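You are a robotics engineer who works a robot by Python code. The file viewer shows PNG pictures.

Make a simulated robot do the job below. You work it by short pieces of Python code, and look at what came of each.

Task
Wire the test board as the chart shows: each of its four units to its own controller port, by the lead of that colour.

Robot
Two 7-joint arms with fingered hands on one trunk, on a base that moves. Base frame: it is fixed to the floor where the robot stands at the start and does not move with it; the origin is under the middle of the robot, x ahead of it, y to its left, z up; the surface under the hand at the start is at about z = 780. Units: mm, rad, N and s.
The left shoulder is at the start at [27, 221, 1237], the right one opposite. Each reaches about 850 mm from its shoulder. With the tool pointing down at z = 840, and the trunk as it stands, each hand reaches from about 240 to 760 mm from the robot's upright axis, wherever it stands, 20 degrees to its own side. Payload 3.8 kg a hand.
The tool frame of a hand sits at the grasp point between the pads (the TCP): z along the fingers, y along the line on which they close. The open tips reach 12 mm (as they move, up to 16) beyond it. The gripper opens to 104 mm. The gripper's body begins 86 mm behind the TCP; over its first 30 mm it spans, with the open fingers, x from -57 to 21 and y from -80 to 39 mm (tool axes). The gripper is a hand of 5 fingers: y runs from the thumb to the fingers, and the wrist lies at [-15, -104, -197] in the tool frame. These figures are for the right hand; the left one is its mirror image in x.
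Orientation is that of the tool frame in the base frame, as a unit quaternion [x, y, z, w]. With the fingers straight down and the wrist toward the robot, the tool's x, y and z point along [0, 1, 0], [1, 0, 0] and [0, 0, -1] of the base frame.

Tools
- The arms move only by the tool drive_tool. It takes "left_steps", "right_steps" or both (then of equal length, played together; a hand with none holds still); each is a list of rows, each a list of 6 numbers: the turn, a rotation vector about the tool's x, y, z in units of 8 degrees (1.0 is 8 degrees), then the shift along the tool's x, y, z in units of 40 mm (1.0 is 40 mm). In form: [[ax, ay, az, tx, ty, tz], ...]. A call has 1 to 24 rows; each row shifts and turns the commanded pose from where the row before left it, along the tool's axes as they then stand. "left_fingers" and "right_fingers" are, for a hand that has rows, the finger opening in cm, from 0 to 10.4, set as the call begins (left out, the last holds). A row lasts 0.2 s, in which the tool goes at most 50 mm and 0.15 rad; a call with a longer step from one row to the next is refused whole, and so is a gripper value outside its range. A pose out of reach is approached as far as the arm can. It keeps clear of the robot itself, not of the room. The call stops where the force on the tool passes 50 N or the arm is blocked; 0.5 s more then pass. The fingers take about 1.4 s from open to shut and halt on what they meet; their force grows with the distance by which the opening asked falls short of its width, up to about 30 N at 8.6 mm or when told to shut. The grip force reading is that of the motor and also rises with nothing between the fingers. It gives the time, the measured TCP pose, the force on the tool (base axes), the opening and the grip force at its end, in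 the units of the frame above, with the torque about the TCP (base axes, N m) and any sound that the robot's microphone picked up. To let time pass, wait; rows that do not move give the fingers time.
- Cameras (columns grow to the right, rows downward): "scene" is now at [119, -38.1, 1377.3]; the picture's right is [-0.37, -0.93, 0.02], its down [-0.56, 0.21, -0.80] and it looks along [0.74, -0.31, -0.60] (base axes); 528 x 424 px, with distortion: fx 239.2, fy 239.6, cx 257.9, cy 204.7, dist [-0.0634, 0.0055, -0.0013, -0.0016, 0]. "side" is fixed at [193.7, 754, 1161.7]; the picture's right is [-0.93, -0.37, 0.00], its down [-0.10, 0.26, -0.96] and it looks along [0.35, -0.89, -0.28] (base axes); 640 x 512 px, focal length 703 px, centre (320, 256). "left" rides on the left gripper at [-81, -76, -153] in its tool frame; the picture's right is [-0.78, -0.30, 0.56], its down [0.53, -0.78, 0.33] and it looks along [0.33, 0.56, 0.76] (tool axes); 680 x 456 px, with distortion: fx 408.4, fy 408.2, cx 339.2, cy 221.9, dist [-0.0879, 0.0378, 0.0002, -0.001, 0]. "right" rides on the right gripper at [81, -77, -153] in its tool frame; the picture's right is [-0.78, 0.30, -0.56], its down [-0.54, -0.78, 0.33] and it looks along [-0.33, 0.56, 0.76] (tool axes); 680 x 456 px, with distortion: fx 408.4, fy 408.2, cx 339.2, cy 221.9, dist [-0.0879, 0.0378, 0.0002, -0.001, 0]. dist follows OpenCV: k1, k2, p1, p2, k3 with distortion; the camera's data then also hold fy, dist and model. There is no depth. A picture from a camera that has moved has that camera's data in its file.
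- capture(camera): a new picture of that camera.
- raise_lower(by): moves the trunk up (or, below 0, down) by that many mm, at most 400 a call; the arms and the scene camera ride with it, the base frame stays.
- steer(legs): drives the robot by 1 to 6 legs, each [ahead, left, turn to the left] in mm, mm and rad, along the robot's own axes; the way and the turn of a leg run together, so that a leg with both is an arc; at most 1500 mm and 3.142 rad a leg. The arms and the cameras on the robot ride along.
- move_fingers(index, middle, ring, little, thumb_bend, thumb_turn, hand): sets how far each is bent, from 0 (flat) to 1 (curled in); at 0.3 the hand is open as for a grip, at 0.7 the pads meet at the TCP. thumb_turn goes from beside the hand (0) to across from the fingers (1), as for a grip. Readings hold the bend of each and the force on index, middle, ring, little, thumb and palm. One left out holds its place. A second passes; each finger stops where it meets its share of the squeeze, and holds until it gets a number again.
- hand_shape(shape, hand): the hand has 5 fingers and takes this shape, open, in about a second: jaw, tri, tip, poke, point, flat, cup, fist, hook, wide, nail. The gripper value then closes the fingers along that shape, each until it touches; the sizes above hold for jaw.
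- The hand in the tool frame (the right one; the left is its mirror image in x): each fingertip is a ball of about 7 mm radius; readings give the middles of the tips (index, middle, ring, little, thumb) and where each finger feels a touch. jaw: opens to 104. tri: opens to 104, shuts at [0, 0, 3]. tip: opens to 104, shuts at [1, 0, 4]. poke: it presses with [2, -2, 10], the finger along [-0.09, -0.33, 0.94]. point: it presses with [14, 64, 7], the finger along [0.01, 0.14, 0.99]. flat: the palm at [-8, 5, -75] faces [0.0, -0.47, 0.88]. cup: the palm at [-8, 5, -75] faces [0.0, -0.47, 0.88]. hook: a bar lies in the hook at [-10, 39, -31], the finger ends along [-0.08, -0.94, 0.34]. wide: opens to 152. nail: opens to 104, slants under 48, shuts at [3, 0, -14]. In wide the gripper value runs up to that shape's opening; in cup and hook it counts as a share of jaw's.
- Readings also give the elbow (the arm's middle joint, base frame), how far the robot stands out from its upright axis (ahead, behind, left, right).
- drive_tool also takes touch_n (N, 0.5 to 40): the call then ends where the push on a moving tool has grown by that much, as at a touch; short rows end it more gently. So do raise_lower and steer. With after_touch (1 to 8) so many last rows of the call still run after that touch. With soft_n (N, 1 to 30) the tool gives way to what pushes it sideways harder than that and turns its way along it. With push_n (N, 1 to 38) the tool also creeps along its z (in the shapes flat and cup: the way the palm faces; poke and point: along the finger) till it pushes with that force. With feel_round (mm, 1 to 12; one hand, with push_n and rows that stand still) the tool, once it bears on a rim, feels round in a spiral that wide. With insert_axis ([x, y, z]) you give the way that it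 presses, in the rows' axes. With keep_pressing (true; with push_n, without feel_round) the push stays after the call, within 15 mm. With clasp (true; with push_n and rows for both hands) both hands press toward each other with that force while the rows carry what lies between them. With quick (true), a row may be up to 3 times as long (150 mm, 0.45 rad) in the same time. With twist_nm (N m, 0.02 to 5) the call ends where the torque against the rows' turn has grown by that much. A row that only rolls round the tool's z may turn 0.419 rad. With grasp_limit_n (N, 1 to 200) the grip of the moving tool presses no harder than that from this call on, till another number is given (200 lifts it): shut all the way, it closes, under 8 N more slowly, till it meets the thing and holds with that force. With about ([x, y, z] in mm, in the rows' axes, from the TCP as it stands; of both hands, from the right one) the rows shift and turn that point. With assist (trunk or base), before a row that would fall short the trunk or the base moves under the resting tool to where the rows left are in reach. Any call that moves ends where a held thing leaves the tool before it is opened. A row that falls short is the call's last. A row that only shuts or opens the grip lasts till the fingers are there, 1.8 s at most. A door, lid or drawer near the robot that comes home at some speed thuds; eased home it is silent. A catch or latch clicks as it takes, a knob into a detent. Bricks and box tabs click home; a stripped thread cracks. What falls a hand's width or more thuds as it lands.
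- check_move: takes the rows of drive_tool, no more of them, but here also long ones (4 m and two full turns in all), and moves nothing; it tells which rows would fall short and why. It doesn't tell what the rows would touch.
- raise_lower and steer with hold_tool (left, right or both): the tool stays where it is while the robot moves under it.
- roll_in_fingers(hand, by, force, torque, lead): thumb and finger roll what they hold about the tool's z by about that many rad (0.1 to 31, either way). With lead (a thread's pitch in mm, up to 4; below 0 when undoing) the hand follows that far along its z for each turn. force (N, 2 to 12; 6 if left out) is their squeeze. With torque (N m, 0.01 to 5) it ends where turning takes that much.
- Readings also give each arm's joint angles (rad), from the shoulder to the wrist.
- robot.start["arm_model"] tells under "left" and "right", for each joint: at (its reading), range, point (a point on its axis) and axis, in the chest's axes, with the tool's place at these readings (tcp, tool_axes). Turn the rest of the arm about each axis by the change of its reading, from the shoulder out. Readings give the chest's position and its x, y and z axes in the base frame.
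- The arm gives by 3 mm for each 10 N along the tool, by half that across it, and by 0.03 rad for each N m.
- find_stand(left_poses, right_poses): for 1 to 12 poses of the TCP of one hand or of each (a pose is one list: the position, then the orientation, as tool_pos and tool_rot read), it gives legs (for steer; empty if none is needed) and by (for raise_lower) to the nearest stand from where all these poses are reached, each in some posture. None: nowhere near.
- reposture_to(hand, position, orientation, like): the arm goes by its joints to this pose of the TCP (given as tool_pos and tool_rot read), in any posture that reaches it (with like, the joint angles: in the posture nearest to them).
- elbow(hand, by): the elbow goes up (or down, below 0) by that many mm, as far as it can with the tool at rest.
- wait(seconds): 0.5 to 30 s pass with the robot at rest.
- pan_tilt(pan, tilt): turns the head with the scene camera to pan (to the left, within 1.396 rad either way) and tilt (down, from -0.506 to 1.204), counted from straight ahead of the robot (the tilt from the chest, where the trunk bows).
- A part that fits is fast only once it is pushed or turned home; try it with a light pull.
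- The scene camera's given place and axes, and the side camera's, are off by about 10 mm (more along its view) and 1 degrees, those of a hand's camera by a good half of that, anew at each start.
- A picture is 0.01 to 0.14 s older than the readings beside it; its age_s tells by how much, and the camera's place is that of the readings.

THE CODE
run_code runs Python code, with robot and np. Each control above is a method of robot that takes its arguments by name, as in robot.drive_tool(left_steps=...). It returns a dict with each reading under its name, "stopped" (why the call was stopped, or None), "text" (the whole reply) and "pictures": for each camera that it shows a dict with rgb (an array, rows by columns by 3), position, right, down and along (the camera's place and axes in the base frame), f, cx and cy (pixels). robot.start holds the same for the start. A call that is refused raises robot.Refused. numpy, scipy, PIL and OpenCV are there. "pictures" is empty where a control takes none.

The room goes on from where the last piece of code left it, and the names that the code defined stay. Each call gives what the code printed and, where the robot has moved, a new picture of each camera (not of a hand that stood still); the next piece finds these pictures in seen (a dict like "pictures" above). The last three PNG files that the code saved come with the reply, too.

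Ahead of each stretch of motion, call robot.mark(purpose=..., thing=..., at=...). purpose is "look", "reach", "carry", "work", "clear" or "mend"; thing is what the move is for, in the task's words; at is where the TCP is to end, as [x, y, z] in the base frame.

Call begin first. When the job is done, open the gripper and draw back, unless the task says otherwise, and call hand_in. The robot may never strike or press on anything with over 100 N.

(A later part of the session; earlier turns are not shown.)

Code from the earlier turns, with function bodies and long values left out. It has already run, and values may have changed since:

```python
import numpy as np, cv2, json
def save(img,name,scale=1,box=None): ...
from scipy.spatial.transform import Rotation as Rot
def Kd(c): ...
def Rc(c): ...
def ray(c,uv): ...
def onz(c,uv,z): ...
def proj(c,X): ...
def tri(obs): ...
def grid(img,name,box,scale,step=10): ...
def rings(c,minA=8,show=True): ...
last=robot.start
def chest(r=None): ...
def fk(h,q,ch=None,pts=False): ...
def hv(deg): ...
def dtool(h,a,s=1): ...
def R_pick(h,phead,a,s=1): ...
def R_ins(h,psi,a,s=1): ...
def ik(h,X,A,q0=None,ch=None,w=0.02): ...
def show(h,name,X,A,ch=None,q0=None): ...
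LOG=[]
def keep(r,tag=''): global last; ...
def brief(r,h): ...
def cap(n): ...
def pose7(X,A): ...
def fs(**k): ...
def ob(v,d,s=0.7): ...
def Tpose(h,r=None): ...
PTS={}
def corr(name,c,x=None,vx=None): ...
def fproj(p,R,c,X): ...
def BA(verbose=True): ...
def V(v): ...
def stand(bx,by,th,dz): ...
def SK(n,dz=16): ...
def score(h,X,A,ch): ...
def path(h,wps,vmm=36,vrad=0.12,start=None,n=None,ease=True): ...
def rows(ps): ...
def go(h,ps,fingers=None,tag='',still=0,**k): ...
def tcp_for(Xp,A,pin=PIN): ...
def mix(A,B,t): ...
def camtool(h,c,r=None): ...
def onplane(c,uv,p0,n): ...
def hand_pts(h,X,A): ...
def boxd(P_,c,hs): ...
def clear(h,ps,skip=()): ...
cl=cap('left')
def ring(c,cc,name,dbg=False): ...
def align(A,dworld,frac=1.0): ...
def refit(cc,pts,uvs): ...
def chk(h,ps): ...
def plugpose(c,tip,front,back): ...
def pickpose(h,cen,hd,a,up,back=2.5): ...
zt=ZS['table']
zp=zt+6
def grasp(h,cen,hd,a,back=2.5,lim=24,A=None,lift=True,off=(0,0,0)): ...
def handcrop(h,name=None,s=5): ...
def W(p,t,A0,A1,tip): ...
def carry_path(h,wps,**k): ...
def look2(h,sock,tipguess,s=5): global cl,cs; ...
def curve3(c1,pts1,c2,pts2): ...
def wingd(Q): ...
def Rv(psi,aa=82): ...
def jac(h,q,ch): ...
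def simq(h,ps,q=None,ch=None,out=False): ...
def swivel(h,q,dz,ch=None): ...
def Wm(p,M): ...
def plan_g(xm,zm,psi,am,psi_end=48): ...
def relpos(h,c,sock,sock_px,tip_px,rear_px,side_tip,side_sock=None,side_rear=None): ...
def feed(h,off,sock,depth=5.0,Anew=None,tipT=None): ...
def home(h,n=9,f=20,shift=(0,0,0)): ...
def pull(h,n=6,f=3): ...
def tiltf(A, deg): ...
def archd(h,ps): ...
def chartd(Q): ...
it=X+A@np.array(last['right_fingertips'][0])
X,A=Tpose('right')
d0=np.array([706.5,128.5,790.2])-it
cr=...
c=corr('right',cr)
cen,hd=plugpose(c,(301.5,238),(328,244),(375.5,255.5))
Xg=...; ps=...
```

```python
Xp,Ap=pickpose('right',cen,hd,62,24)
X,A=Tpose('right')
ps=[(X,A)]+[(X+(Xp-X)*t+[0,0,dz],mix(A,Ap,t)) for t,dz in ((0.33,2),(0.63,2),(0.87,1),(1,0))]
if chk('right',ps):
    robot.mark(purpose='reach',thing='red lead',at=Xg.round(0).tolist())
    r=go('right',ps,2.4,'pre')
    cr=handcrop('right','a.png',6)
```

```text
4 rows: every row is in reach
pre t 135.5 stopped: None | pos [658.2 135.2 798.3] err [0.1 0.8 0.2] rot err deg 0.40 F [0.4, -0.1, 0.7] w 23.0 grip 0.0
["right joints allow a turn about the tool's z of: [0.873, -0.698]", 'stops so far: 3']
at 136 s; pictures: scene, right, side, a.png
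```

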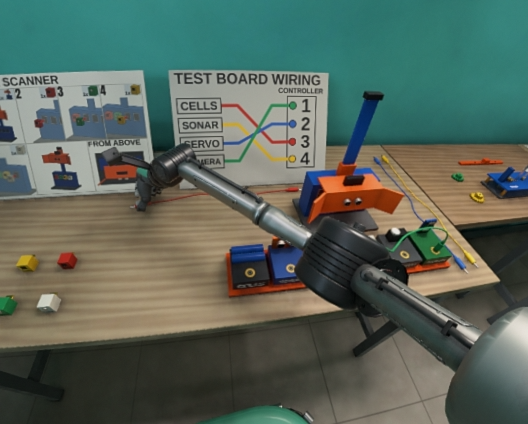

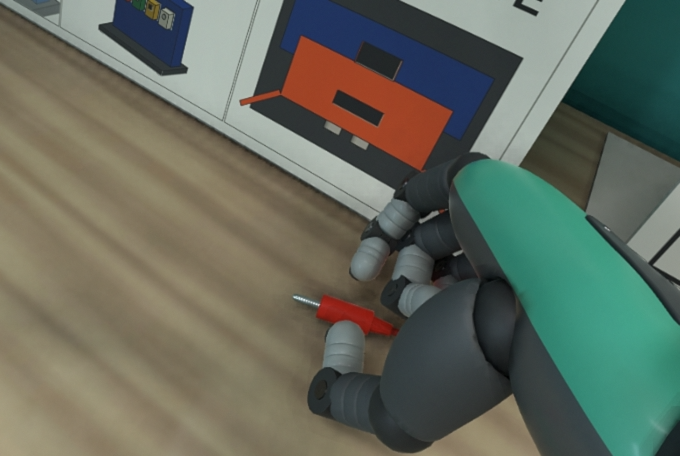

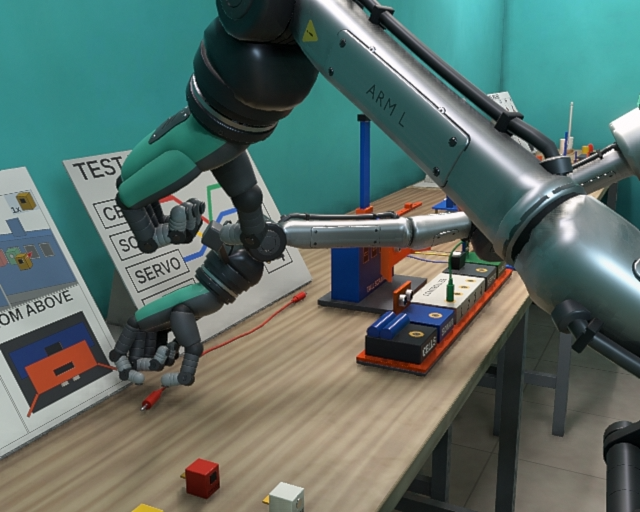

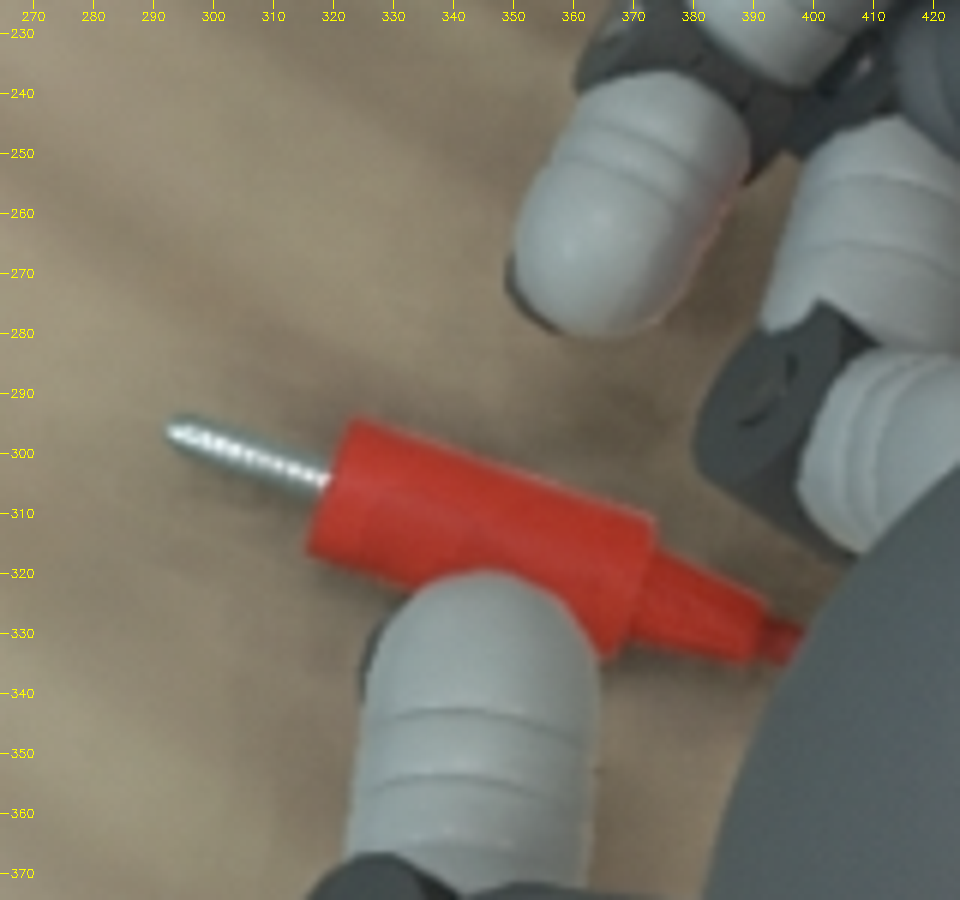

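```python
c=corr('right',cr)
cen,hd=plugpose(c,(292,296),(319.5,305.5),(370,322.5))
r=grasp('right',cen,hd,62,back=2.5,lim=22)
cr=handcrop('right','a.png',6)
```

```text
tip [657.3 159.4 786.5] front [659.8 145.6 786.5] back [664.3 120.6 786.5] centre [662.1 132.9 786.5] heading 100.2
down t 136.6 stopped: None | pos [661.  135.2 775.4] err [-1.6 -0.3 -0.7] rot err deg 0.51 F [0.0, 0.5, -0.5] w 23.9 grip 0.0
["right joints allow a turn about the tool's z of: [0.698, -0.349]", 'stops so far: 3']
press F [-0.2, 0.3, 3.6] [0.0, 0.0, 0.0, 0.0, 2.7, 0.0] tips [array([681.8, 133.7, 787.2]), array([642.9, 126.8, 788.3])] [None, None, None, None, [-2.1, -23.6, -7.1]]
shut None w 6.4 [20.6, 0.0, 0.0, 0.1, 18.3, 0.1] [0.5, -0.6, 2.8] [3.9, 8.3, -14.1] [2.9, -13.2, -16.0] [[4.0, 4.6, -9.9], None, None, None, [3.6, -8.1, -11.8]]
at 139 s; pictures: scene, right, side, a.png
```

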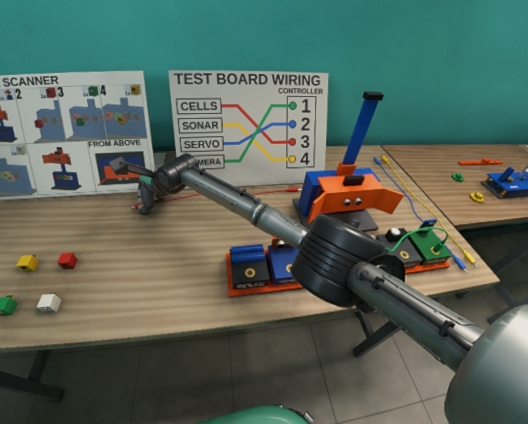

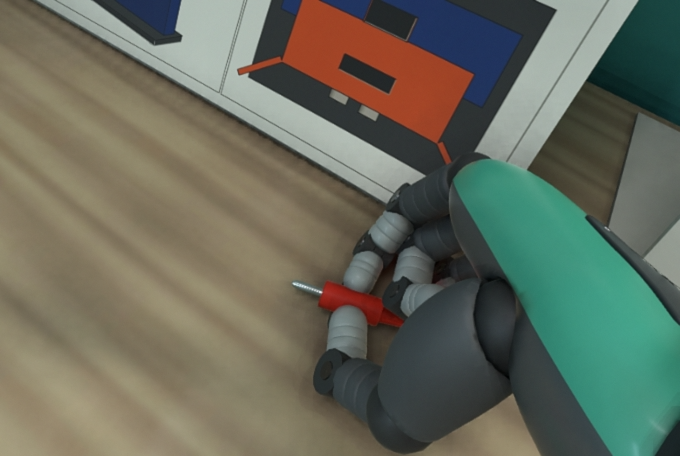

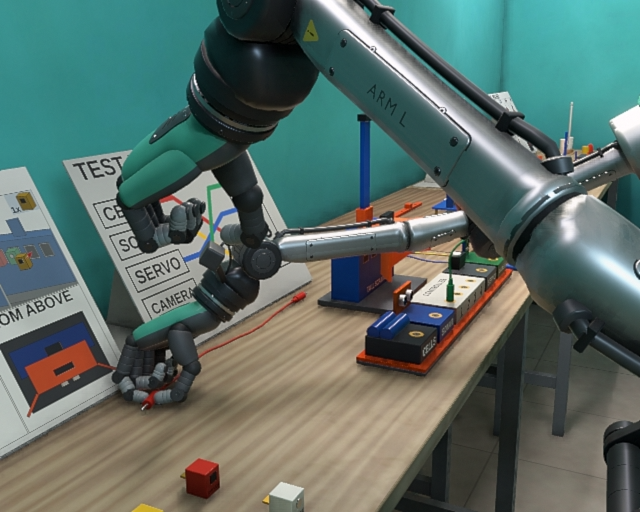

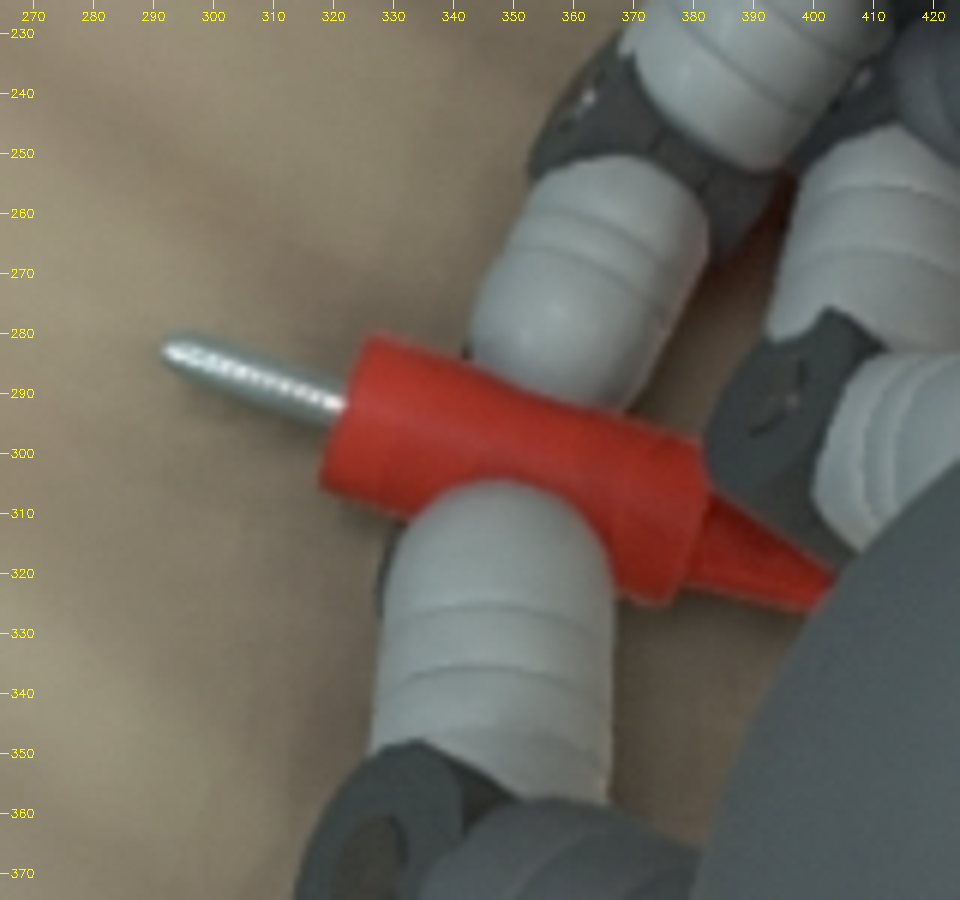

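```python
X,A=Tpose('right')
def Rz(d): return Rot.from_euler('z',d,degrees=True).as_matrix()
def Ry_t(A,d): return A@Rot.from_euler('y',d,degrees=True).as_matrix()
A1=Rz(14)@Ry_t(A,18)
print('pin dir',A1@np.array([np.sin(np.radians(62)),0,np.cos(np.radians(62))]))
ps=carry_path('right',[(np.array([590,160,812.]),mix(A,A1,0.35)),(np.array([478,172,818.]),A1)],vmm=30)
ok=chk('right',ps); tr=simq('right',ps,out=True); print([t[1].round(0).tolist() for t in tr]); clear('right',ps[2:])
A2=R_ins('right',65,62); print('rot to ins',np.degrees(Rot.from_matrix(A1.T@A2).as_rotvec()))
```

```text
pin dir [-0.4  0.9  0.3]
10 rows: every row is in reach
end q [0.88, 0.28, -1.02, 1.64, 0.94, -0.8, 0.82] elbow [ 259. -278.  899.] max err 0 max j2 0.28 min margin 0.38
[[318.0, -190.0, 970.0], [320.0, -193.0, 972.0], [317.0, -201.0, 966.0], [312.0, -213.0, 956.0], [305.0, -225.0, 945.0], [296.0, -238.0, 933.0], [286.0, -250.0, 922.0], [276.0, -262.0, 912.0], [264.0, -273.0, 903.0], [259.0, -278.0, 899.0]]
{'table': (14, 0, 5)}
rot to ins [  -6.5 -103.2  -46.8]
at 139 s; pictures: scene, side
```

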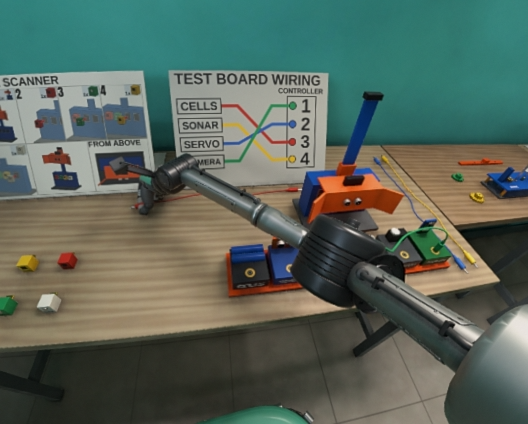

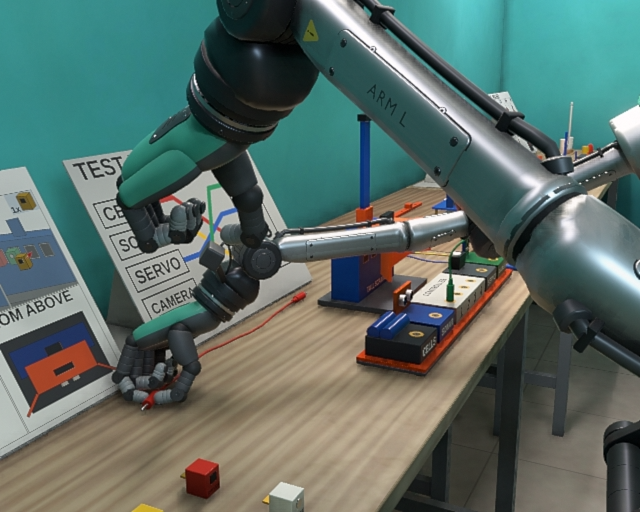

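```python
A1=Rz(16)@Ry_t(A,-20)
ps=carry_path('right',[(np.array([590,160,822.]),mix(A,A1,0.35)),(np.array([478,172,832.]),A1)],vmm=30)
ok=chk('right',ps); tr=simq('right',ps,out=True); print([t[1].round(0).tolist() for t in tr]); clear('right',ps[2:])
if ok:
    robot.mark(purpose='carry',thing='red lead',at=[478,172,952])
    r=go('right',ps,None,'carry red')
    print(r['right_finger forces'],r['right_elbow'])
    if not r['stopped'] and r['right_gripper_width']>4:
        r=keep(robot.raise_lower(by=120),'raise'); print(r['text'])
    cr=handcrop('right','a.png',6)
    sc4=cap('scene'); grid(sc4['rgb'],'b.png',(150,130,400,310),4.5,20)
```

```text
10 rows: every row is in reach
end q [1.2, 0.11, -1.26, 1.64, 0.59, -1.31, 0.97] elbow [ 316. -224.  962.] max err 0 max j2 0.11 min margin 0.38
[[318.0, -190.0, 970.0], [320.0, -193.0, 972.0], [319.0, -198.0, 970.0], [319.0, -206.0, 967.0], [318.0, -212.0, 965.0], [317.0, -218.0, 963.0], [316.0, -221.0, 963.0], [316.0, -223.0, 962.0], [316.0, -224.0, 962.0], [316.0, -224.0, 962.0]]
{'table': (14, 0, 5)}
carry red t 141.6 stopped: None | pos [478.4 173.  830. ] err [ 0.4  1.  -2. ] rot err deg 0.21 F [0.8, -0.6, -0.4] w 4.7 grip 10.0
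["right joints allow a turn about the tool's z of: [1.396, -2.094]", 'stops so far: 3']
[11.2, 0.0, 0.1, 0.1, 11.4, 0.0] [314.1, -222.0, 960.6]
time_s: 143.7
left_tool_pos: [472.0, 299.4, 1143.6]
left_tool_rot: [0.659, 0.721, -0.147, 0.155]
left_ft_force: [0.2, 0.3, 0.1]
left_torque: [0.01, -0.02, 0.0]
left_gripper_width: 25.9
left_finger_force: 0.1
left_shape: nail
left_bend: [0.71, 0.93, 0.95, 0.96, 0.5, 1.0]
left_finger forces: [0.0, 0.1, 0.0, 0.0, 0.1, 0.0]
left_fingertips: [[-2.1, 20.2, -13.9], [8.2, -4.3, -48.8], [25.7, -6.6, -56.0], [36.1, -8.2, -61.3], [-2.4, -20.7, -15.2]]
left_joint angles: [0.463, 1.203, 0.016, 2.023, 1.386, -1.358, 0.717]
left_elbow: [92.9, 495.6, 1151.5]
right_tool_pos: [478.0, 174.1, 948.8]
right_tool_rot: [0.526, 0.847, 0.037, -0.064]
right_ft_force: [0.3, 0.5, 0.8]
right_torque: [0.01, 0.01, -0.03]
right_gripper_width: 4.7
right_finger_force: 9.6
right_shape: nail
right_bend: [0.75, 1.0, 1.0, 1.0, 0.5, 1.0]
right_finger forces: [8.3, 0.0, 0.0, 0.0, 8.5, 0.0]
right_fingertips: [[3.9, 8.3, -14.1], [-8.2, -2.4, -58.6], [-25.0, -4.0, -66.3], [-36.5, -5.6, -71.1], [2.9, -12.7, -14.9]]
right_touch: [[2.5, 4.0, -11.7], -, -, -, [2.9, -7.1, -13.3]]
right_joint angles: [0.845, -0.045, -0.974, 1.489, 0.387, -1.346, 0.663]
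right_elbow: [243.1, -183.1, 1045.8]
trunk travel left (down, up): [-312.0, 145.0]
robot x, y, heading: [-1.7, 1.6, -0.001]
stands out: [534.0, 316.0, 569.0, 295.0]
chest position: [-13.1, 0.6, 1240.1]
chest axes: [[0.9984, 0.0, -0.0573], [0.0, 1.0, -0.0002], [0.0573, 0.0002, 0.9984]]
head pan, tilt: [-0.25, 0.6]
stops so far: 3
at 144 s; pictures: scene, right, left, side, a.png, b.png
```

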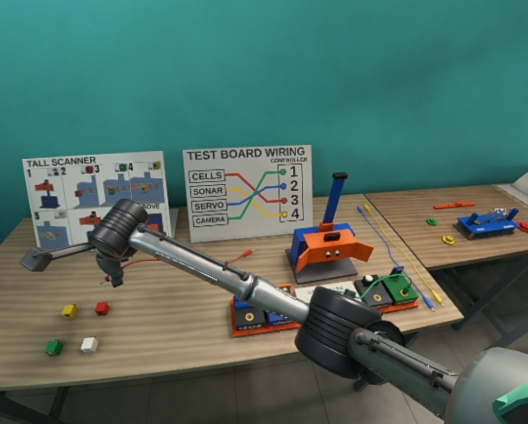

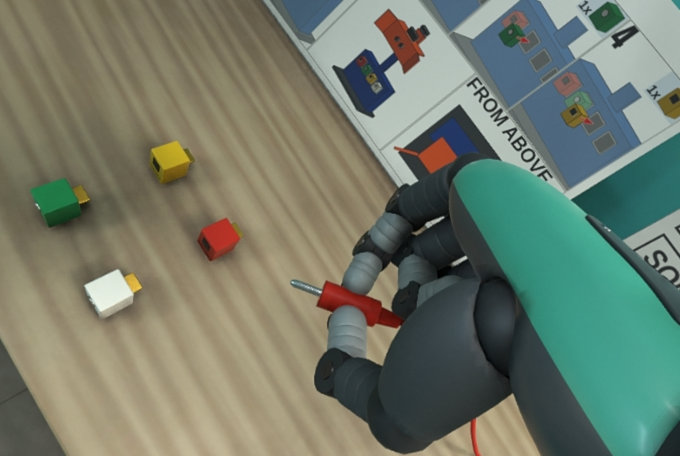

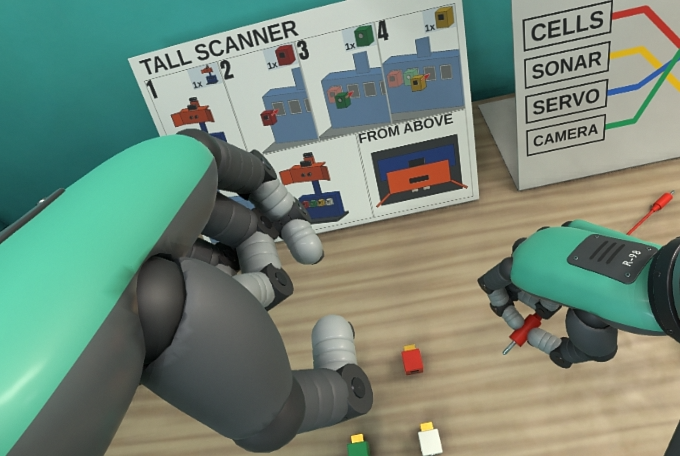

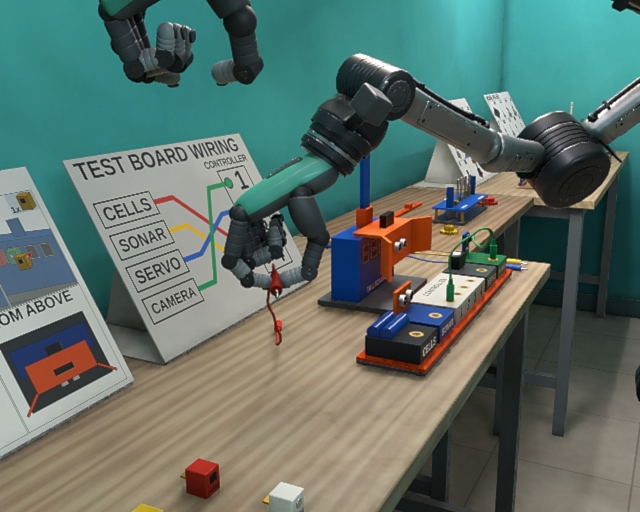

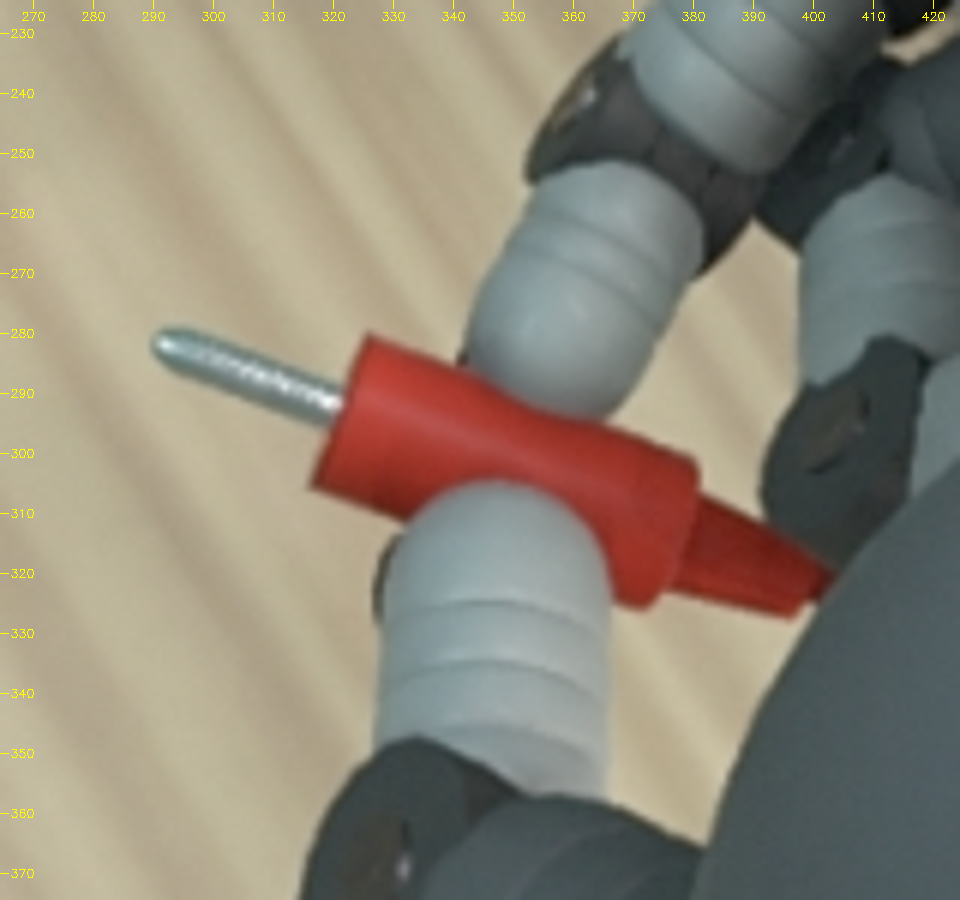

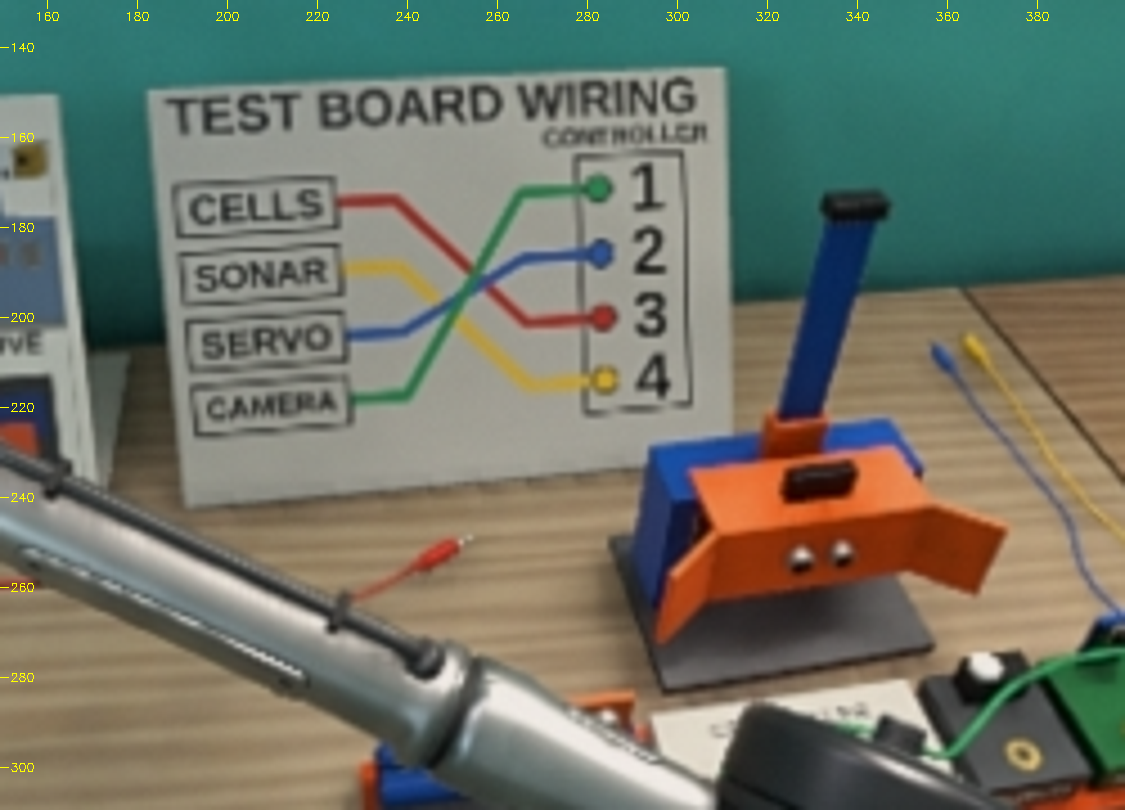

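```python
for t,r in LOG:
    for h in ('left','right'):
        if r.get(h+'_finger forces') and max(r[h+'_finger forces'])>1.5: print(t,r['time_s'],h,r[h+'_gripper_width'],r[h+'_finger forces'],r[h+'_fingertips'][0],r[h+'_fingertips'][4],r[h+'_bend'])
X,A=Tpose('right'); c=corr('right',cr)
P0=X+A@np.array([0,-2.3,0])
t_=A.T@(onplane(c,(290,281.5),P0,A[:,1])-X); f_=A.T@(onplane(c,(321,293),P0,A[:,1])-X); b_=A.T@(onplane(c,(376,313),P0,A[:,1])-X)
print(t_,f_,b_,'a=',np.degrees(np.arctan2((t_-b_)[0],(t_-b_)[2])),np.linalg.norm(t_-b_))
S4=corr('scene',sc4); print('red R',onz(S4,(247,252.5),zp),onz(S4,(254,249.5),zp))
```

```text
close gR 8.2 left 4.1 [18.0, 0.0, 0.0, 0.1, 18.1, 0.0] [-1.7, 7.7, 3.4] [-1.0, -11.0, 3.0] [0.69, 0.95, 0.97, 0.98, 0.67, 1.0]
press 18.7 left 24.1 [0.2, 0.0, 0.0, 0.0, 2.1, 0.1] [-2.0, 18.8, -13.9] [-1.8, -19.6, -14.4] [0.71, 0.93, 0.95, 0.96, 0.5, 1.0]
lift 20.6 left 6.6 [2.7, 0.0, 0.0, 0.0, 2.8, 0.1] [-3.7, 9.0, -14.3] [-2.6, -13.4, -15.0] [0.75, 0.97, 0.99, 1.0, 0.5, 1.0]
w 21.6 left 6.6 [2.6, 0.0, 0.0, 0.1, 2.8, 0.1] [-3.7, 9.0, -14.3] [-2.6, -13.4, -15.0] [0.75, 0.97, 0.99, 1.0, 0.5, 1.0]
sq 22.5 left 5.4 [4.6, 0.0, 0.1, 0.1, 4.7, 0.0] [-3.6, 8.9, -13.3] [-2.6, -13.4, -15.0] [0.75, 1.0, 1.0, 1.0, 0.5, 1.0]
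sq 23.4 left 4.8 [9.3, 0.1, 0.0, 0.0, 9.3, 0.0] [-4.9, 8.3, -12.8] [-3.2, -12.4, -14.6] [0.75, 1.0, 1.0, 1.0, 0.5, 1.0]
carry gR 27.6 left 4.0 [10.3, 0.1, 0.1, 0.1, 10.5, 0.0] [-3.9, 7.6, -13.1] [-4.4, -12.7, -14.9] [0.75, 1.0, 1.0, 1.0, 0.5, 1.0]
align gR 29.1 left 3.6 [10.9, 0.1, 0.0, 0.1, 10.6, 0.0] [-3.9, 7.6, -13.1] [-3.1, -14.0, -15.3] [0.75, 1.0, 1.0, 1.0, 0.5, 1.0]
insert gR 30.9 left 4.0 [15.7, 0.1, 0.0, 0.0, 16.7, 0.1] [-3.9, 7.6, -13.1] [-3.1, -14.0, -15.3] [0.75, 1.0, 1.0, 1.0, 0.5, 1.0]
home 32.1 left 3.3 [21.2, 0.0, 0.0, 0.1, 23.7, 0.1] [-3.9, 7.6, -13.1] [-1.1, -11.5, -15.3] [0.75, 1.0, 1.0, 1.0, 0.5, 1.0]
home 33.4 left 3.2 [22.1, 0.0, 0.1, 0.1, 23.4, 0.1] [-3.9, 7.6, -13.1] [0.6, -12.3, -15.1] [0.75, 1.0, 1.0, 1.0, 0.5, 1.0]
pull 34.4 left 3.6 [22.4, 0.0, 0.0, 0.0, 23.2, 0.0] [-3.9, 7.6, -13.1] [-2.1, -11.4, -14.4] [0.75, 1.0, 1.0, 1.0, 0.5, 1.0]
pull 35.7 left 3.7 [11.0, 0.0, 0.0, 0.0, 10.5, 0.1] [-4.7, 8.6, -12.7] [-4.0, -12.9, -15.3] [0.75, 1.0, 1.0, 1.0, 0.5, 1.0]
shut 49.6 right 6.2 [21.8, 0.1, 0.1, 0.0, 20.3, 0.1] [2.7, 7.9, -14.1] [3.2, -12.6, -15.3] [0.75, 0.95, 0.97, 0.99, 0.5, 1.0]
press 71.5 right 23.7 [0.2, 0.1, 0.0, 0.0, 3.1, 0.1] [2.6, 18.4, -15.0] [2.3, -19.6, -15.8] [0.71, 0.93, 0.95, 0.96, 0.5, 1.0]
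shut 73.0 right 7.2 [12.5, 0.0, 0.0, 0.0, 10.6, 0.0] [4.7, 8.7, -13.3] [3.5, -13.0, -15.3] [0.75, 0.96, 0.98, 0.99, 0.5, 1.0]
lift gP 75.8 right 5.2 [10.3, 0.0, 0.0, 0.1, 10.3, 0.0] [3.5, 7.7, -12.9] [2.5, -12.7, -15.0] [0.75, 1.0, 1.0, 1.0, 0.5, 1.0]
carry gP 80.0 right 5.2 [15.5, 0.0, 0.1, 0.1, 15.4, 0.0] [3.6, 8.6, -14.0] [3.0, -11.9, -15.8] [0.75, 1.0, 1.0, 1.0, 0.5, 1.0]
lay gP 82.8 right 5.2 [8.8, 0.0, 0.1, 0.1, 8.7, 0.1] [3.6, 8.6, -14.0] [4.4, -12.7, -15.3] [0.75, 1.0, 1.0, 1.0, 0.5, 1.0]
press 93.6 right 24.6 [0.8, 0.0, 0.1, 0.0, 3.7, 0.0] [2.4, 19.0, -13.5] [1.9, -20.0, -15.8] [0.71, 0.93, 0.95, 0.96, 0.5, 1.0]
shut 95.2 right 5.3 [12.7, 0.0, 0.1, 0.0, 13.4, 0.0] [4.6, 8.1, -13.8] [2.4, -12.9, -15.3] [0.75, 0.96, 0.98, 0.99, 0.5, 1.0]
carry gL 99.7 right 4.1 [9.9, 0.1, 0.0, 0.1, 9.7, 0.0] [4.7, 8.2, -13.6] [2.4, -12.9, -15.3] [0.75, 1.0, 1.0, 1.0, 0.5, 1.0]
carry 101.3 right 4.1 [10.0, 0.0, 0.0, 0.0, 9.8, 0.1] [4.7, 8.2, -13.6] [2.4, -12.9, -15.3] [0.75, 1.0, 1.0, 1.0, 0.5, 1.0]
carry 105.5 right 4.0 [9.3, 0.0, 0.0, 0.0, 9.1, 0.0] [4.7, 8.2, -13.6] [4.4, -12.6, -14.9] [0.75, 1.0, 1.0, 1.0, 0.5, 1.0]
feed 107.0 right 4.2 [12.2, 0.1, 0.1, 0.1, 10.1, 0.0] [4.7, 8.2, -13.6] [4.4, -12.6, -14.9] [0.75, 1.0, 1.0, 1.0, 0.5, 1.0]
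home 109.9 right 4.9 [21.9, 0.0, 0.0, 0.1, 26.0, 0.1] [3.9, 8.7, -14.1] [1.0, -12.8, -16.1] [0.75, 1.0, 1.0, 1.0, 0.5, 1.0]
pull 111.2 right 4.7 [19.5, 0.0, 0.0, 0.0, 20.4, 0.0] [4.4, 6.8, -14.3] [4.1, -12.9, -14.8] [0.75, 1.0, 1.0, 1.0, 0.5, 1.0]
press 137.6 right 24.3 [0.0, 0.0, 0.0, 0.0, 2.7, 0.0] [1.8, 19.2, -14.3] [2.3, -20.3, -15.0] [0.71, 0.93, 0.95, 0.96, 0.5, 1.0]
shut 139.1 right 6.4 [20.6, 0.0, 0.0, 0.1, 18.3, 0.1] [3.9, 8.3, -14.1] [2.9, -13.2, -16.0] [0.75, 0.95, 0.97, 0.99, 0.5, 1.0]
carry red 141.6 right 4.7 [11.2, 0.0, 0.1, 0.1, 11.4, 0.0] [3.9, 8.3, -14.1] [3.0, -11.7, -15.2] [0.75, 1.0, 1.0, 1.0, 0.5, 1.0]
raise 143.7 right 4.7 [8.3, 0.0, 0.0, 0.0, 8.5, 0.0] [3.9, 8.3, -14.1] [2.9, -12.7, -14.9] [0.75, 1.0, 1.0, 1.0, 0.5, 1.0]
[27.5 -2.3 -3.7] [15.  -2.3 -9.7] [ -7.   -2.3 -20.6] a= 63.92192651836827 38.39242153187349
red R [ 624.5 -138.4  786.5] [ 631.9 -162.9  786.5]
at 144 s; pictures: none, as the robot has not moved
```

```python
TIPr=np.array([28.5,-2.3,-2.5])
X,A=Tpose('right')
for psi in (60,70,78):
    A2=R_ins('right',psi,66)
    Xh=tcp_for(PTS['cells']+[0,0,12],A2,TIPr)
    Xm=tcp_for(np.array([415,-20,885.]),mix(A,A2,0.8),TIPr)
    ps=path('right',[(Xm,mix(A,A2,0.8)),(Xh+[0,6,14],A2),(Xh,A2)],vmm=32)
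    print(psi); chk('right',ps+[(Xh+[0,0,-27],A2)]); tr=simq('right',ps+[(Xh+[0,0,-27],A2)],out=True); clear('right',ps); clear('right',[(Xh+[0,0,-27],A2)]); print(min(archd('right',ps)))
    print([t[1].round(0).tolist() for t in tr[::2]])
```

```text
60
15 rows: every row is in reach
end q [0.73, 0.77, -1.72, 2.01, -0.73, -1.22, 0.52] elbow [ 167. -403. 1056.] max err 0 max j2 0.81 min margin 0.34
{'batt': (19, 14, 0)}
{'board': (3, 0, 5), 'batt': (2, 0, 1)}
110
[[245.0, -189.0, 1045.0], [245.0, -219.0, 1042.0], [242.0, -254.0, 1041.0], [234.0, -293.0, 1043.0], [219.0, -334.0, 1048.0], [198.0, -377.0, 1058.0], [171.0, -410.0, 1067.0], [167.0, -403.0, 1056.0]]
70
15 rows: every row is in reach
end q [0.66, 0.88, -1.63, 2.04, -0.82, -0.97, 0.49] elbow [ 143. -426. 1065.] max err 0 max j2 0.92 min margin 0.31
{'batt': (21, 14, 0)}
{'board': (3, 0, 5), 'batt': (6, 0, 0)}
107
[[245.0, -190.0, 1044.0], [244.0, -223.0, 1041.0], [239.0, -262.0, 1040.0], [228.0, -306.0, 1042.0], [209.0, -352.0, 1050.0], [181.0, -398.0, 1063.0], [147.0, -434.0, 1077.0], [143.0, -426.0, 1065.0]]
78
16 rows: every row is in reach
end q [0.58, 0.95, -1.53, 2.04, -0.89, -0.75, 0.49] elbow [ 124. -441. 1071.] max err 0 max j2 0.99 min margin 0.30
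{'batt': (22, 15, 0)}
{'board': (3, 0, 5), 'batt': (9, 0, 0)}
105
[[245.0, -190.0, 1044.0], [243.0, -223.0, 1040.0], [238.0, -262.0, 1039.0], [226.0, -306.0, 1041.0], [208.0, -351.0, 1048.0], [182.0, -395.0, 1061.0], [144.0, -438.0, 1080.0], [125.0, -449.0, 1082.0]]
at 144 s; pictures: scene, side
```

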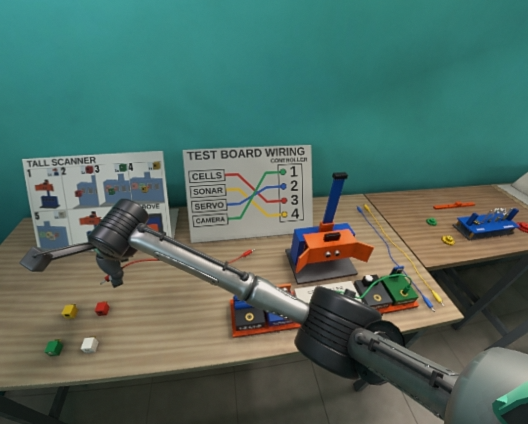

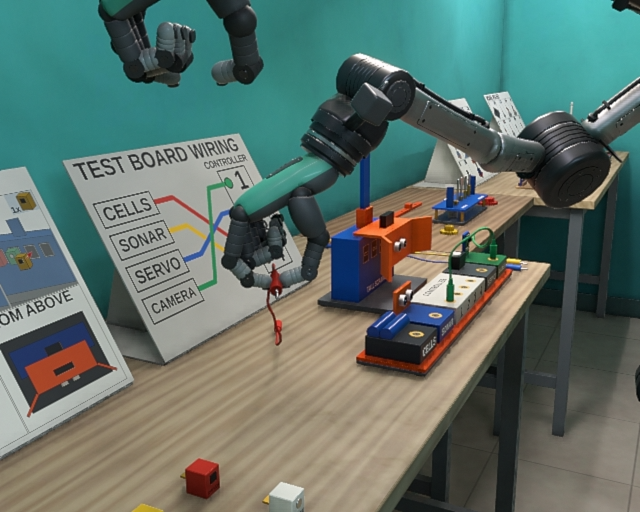

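```python
A2=R_ins('right',70,66)
Xh=tcp_for(PTS['cells']+[0,0,12],A2,TIPr)
Xm=tcp_for(np.array([415,-20,885.]),mix(A,A2,0.8),TIPr)
ps=path('right',[(Xm,mix(A,A2,0.8)),(Xh+[0,6,14],A2),(Xh,A2)],vmm=32)
if chk('right',ps):
    robot.mark(purpose='carry',thing='red lead to CELLS',at=Xh.round(0).tolist())
    r=go('right',ps,None,'carry red')
    print(r['right_finger forces'])
    X,A=Tpose('right'); look2('right','cells',X+A@TIPr)
```

```text
14 rows: every row is in reach
carry red t 147.7 stopped: None | pos [ 417.  -100.2  859.4] err [ 1.  -0.6  3.1] rot err deg 0.18 F [0.4, -0.6, 0.0] w 5.0 grip 9.4
["right joints allow a turn about the tool's z of: [3.142, -3.316]", 'stops so far: 3']
[7.7, 0.1, 0.1, 0.0, 8.2, 0.0]
hand px: tip guess [293.  277.4] socket [259.7 263. ] | side px: tip [415.7 322.8] socket [416.  333.8]
at 148 s; pictures: scene, right, side, a.png, b.png
```

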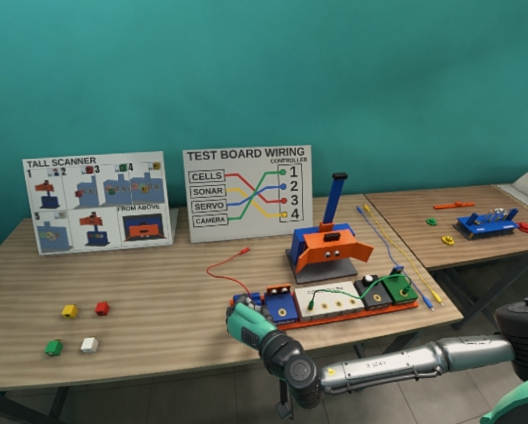

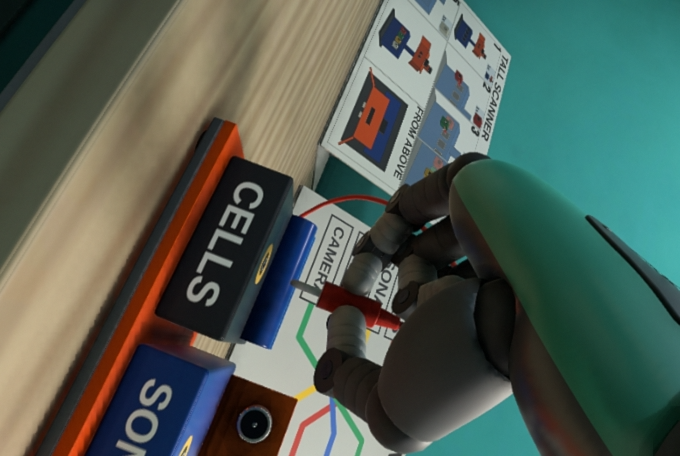

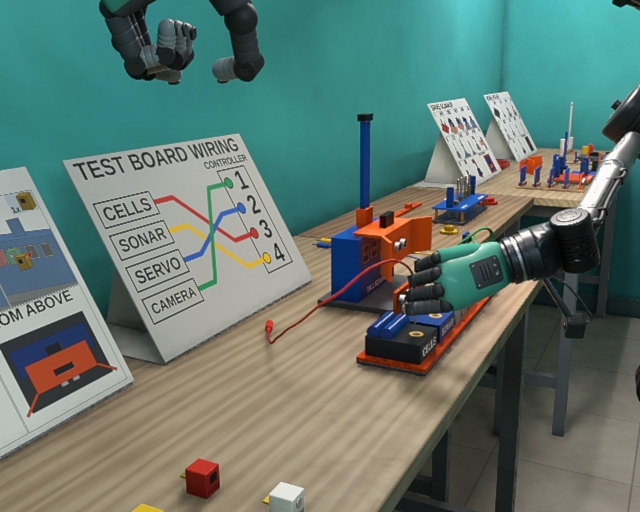

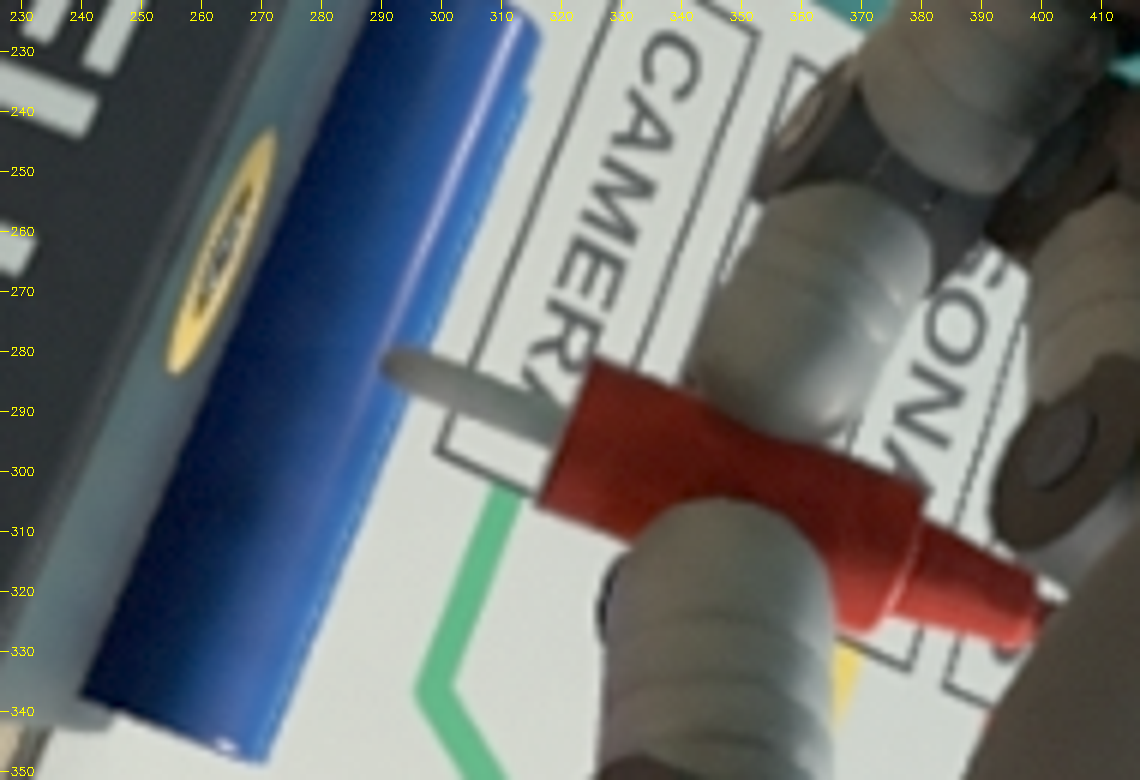

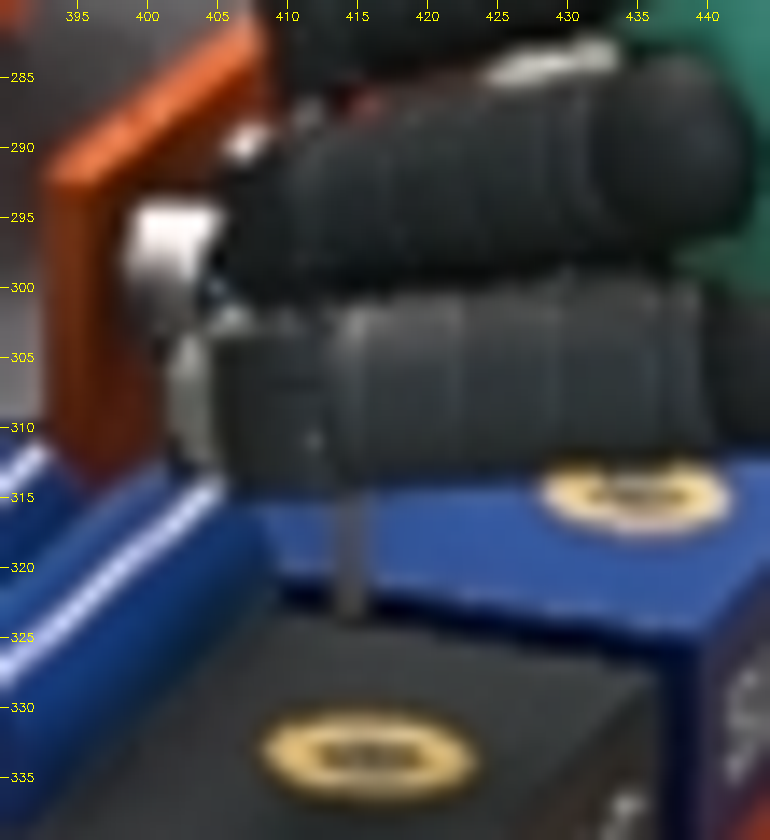

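```python
off,dd=relpos('right',cl,'cells',(263.3,263.6),(290,282),(376.5,314.5),(414.5,324.0),(415.9,333.5))
```

```text
view shift [-0.2 -0.3 -1.5] | pinch-plane estimate: off [ 6.1 -2.8 12.9] axis [0.017, -0.004, -1.0]
triangulated: off [ 2.9 -2.8 12.6] [0.5, 0.5] tip in tool [28.4 -3.4  0.4]
at 148 s; pictures: none, as the robot has not moved
```

```python
robot.mark(purpose='work',thing='red lead into CELLS',at=(X+[-off[0],-off[1],-off[2]-14]).round(0).tolist())
r,dz=feed('right',off,'cells')
X,A=Tpose('right'); look2('right','cells',X+A@np.array([28.4,-3.4,0.4]))
```

```text
feed t 149.0 stopped: None | pos [413.2 -98.8 841.7] err [-0.9 -1.4 -0.1] rot err deg 0.00 F [-0.5, -0.9, -0.2] w 5.1 grip 10.0
["right joints allow a turn about the tool's z of: [3.142, -3.316]", 'stops so far: 3']
tip depth 5.1 [8.1, 0.1, 0.0, 0.0, 8.7, 0.0]
hand px: tip guess [283.7 282.5] socket [292.9 283.4] | side px: tip [416.7 336.2] socket [416.  333.8]
at 149 s; pictures: scene, right, side, a.png, b.png
```

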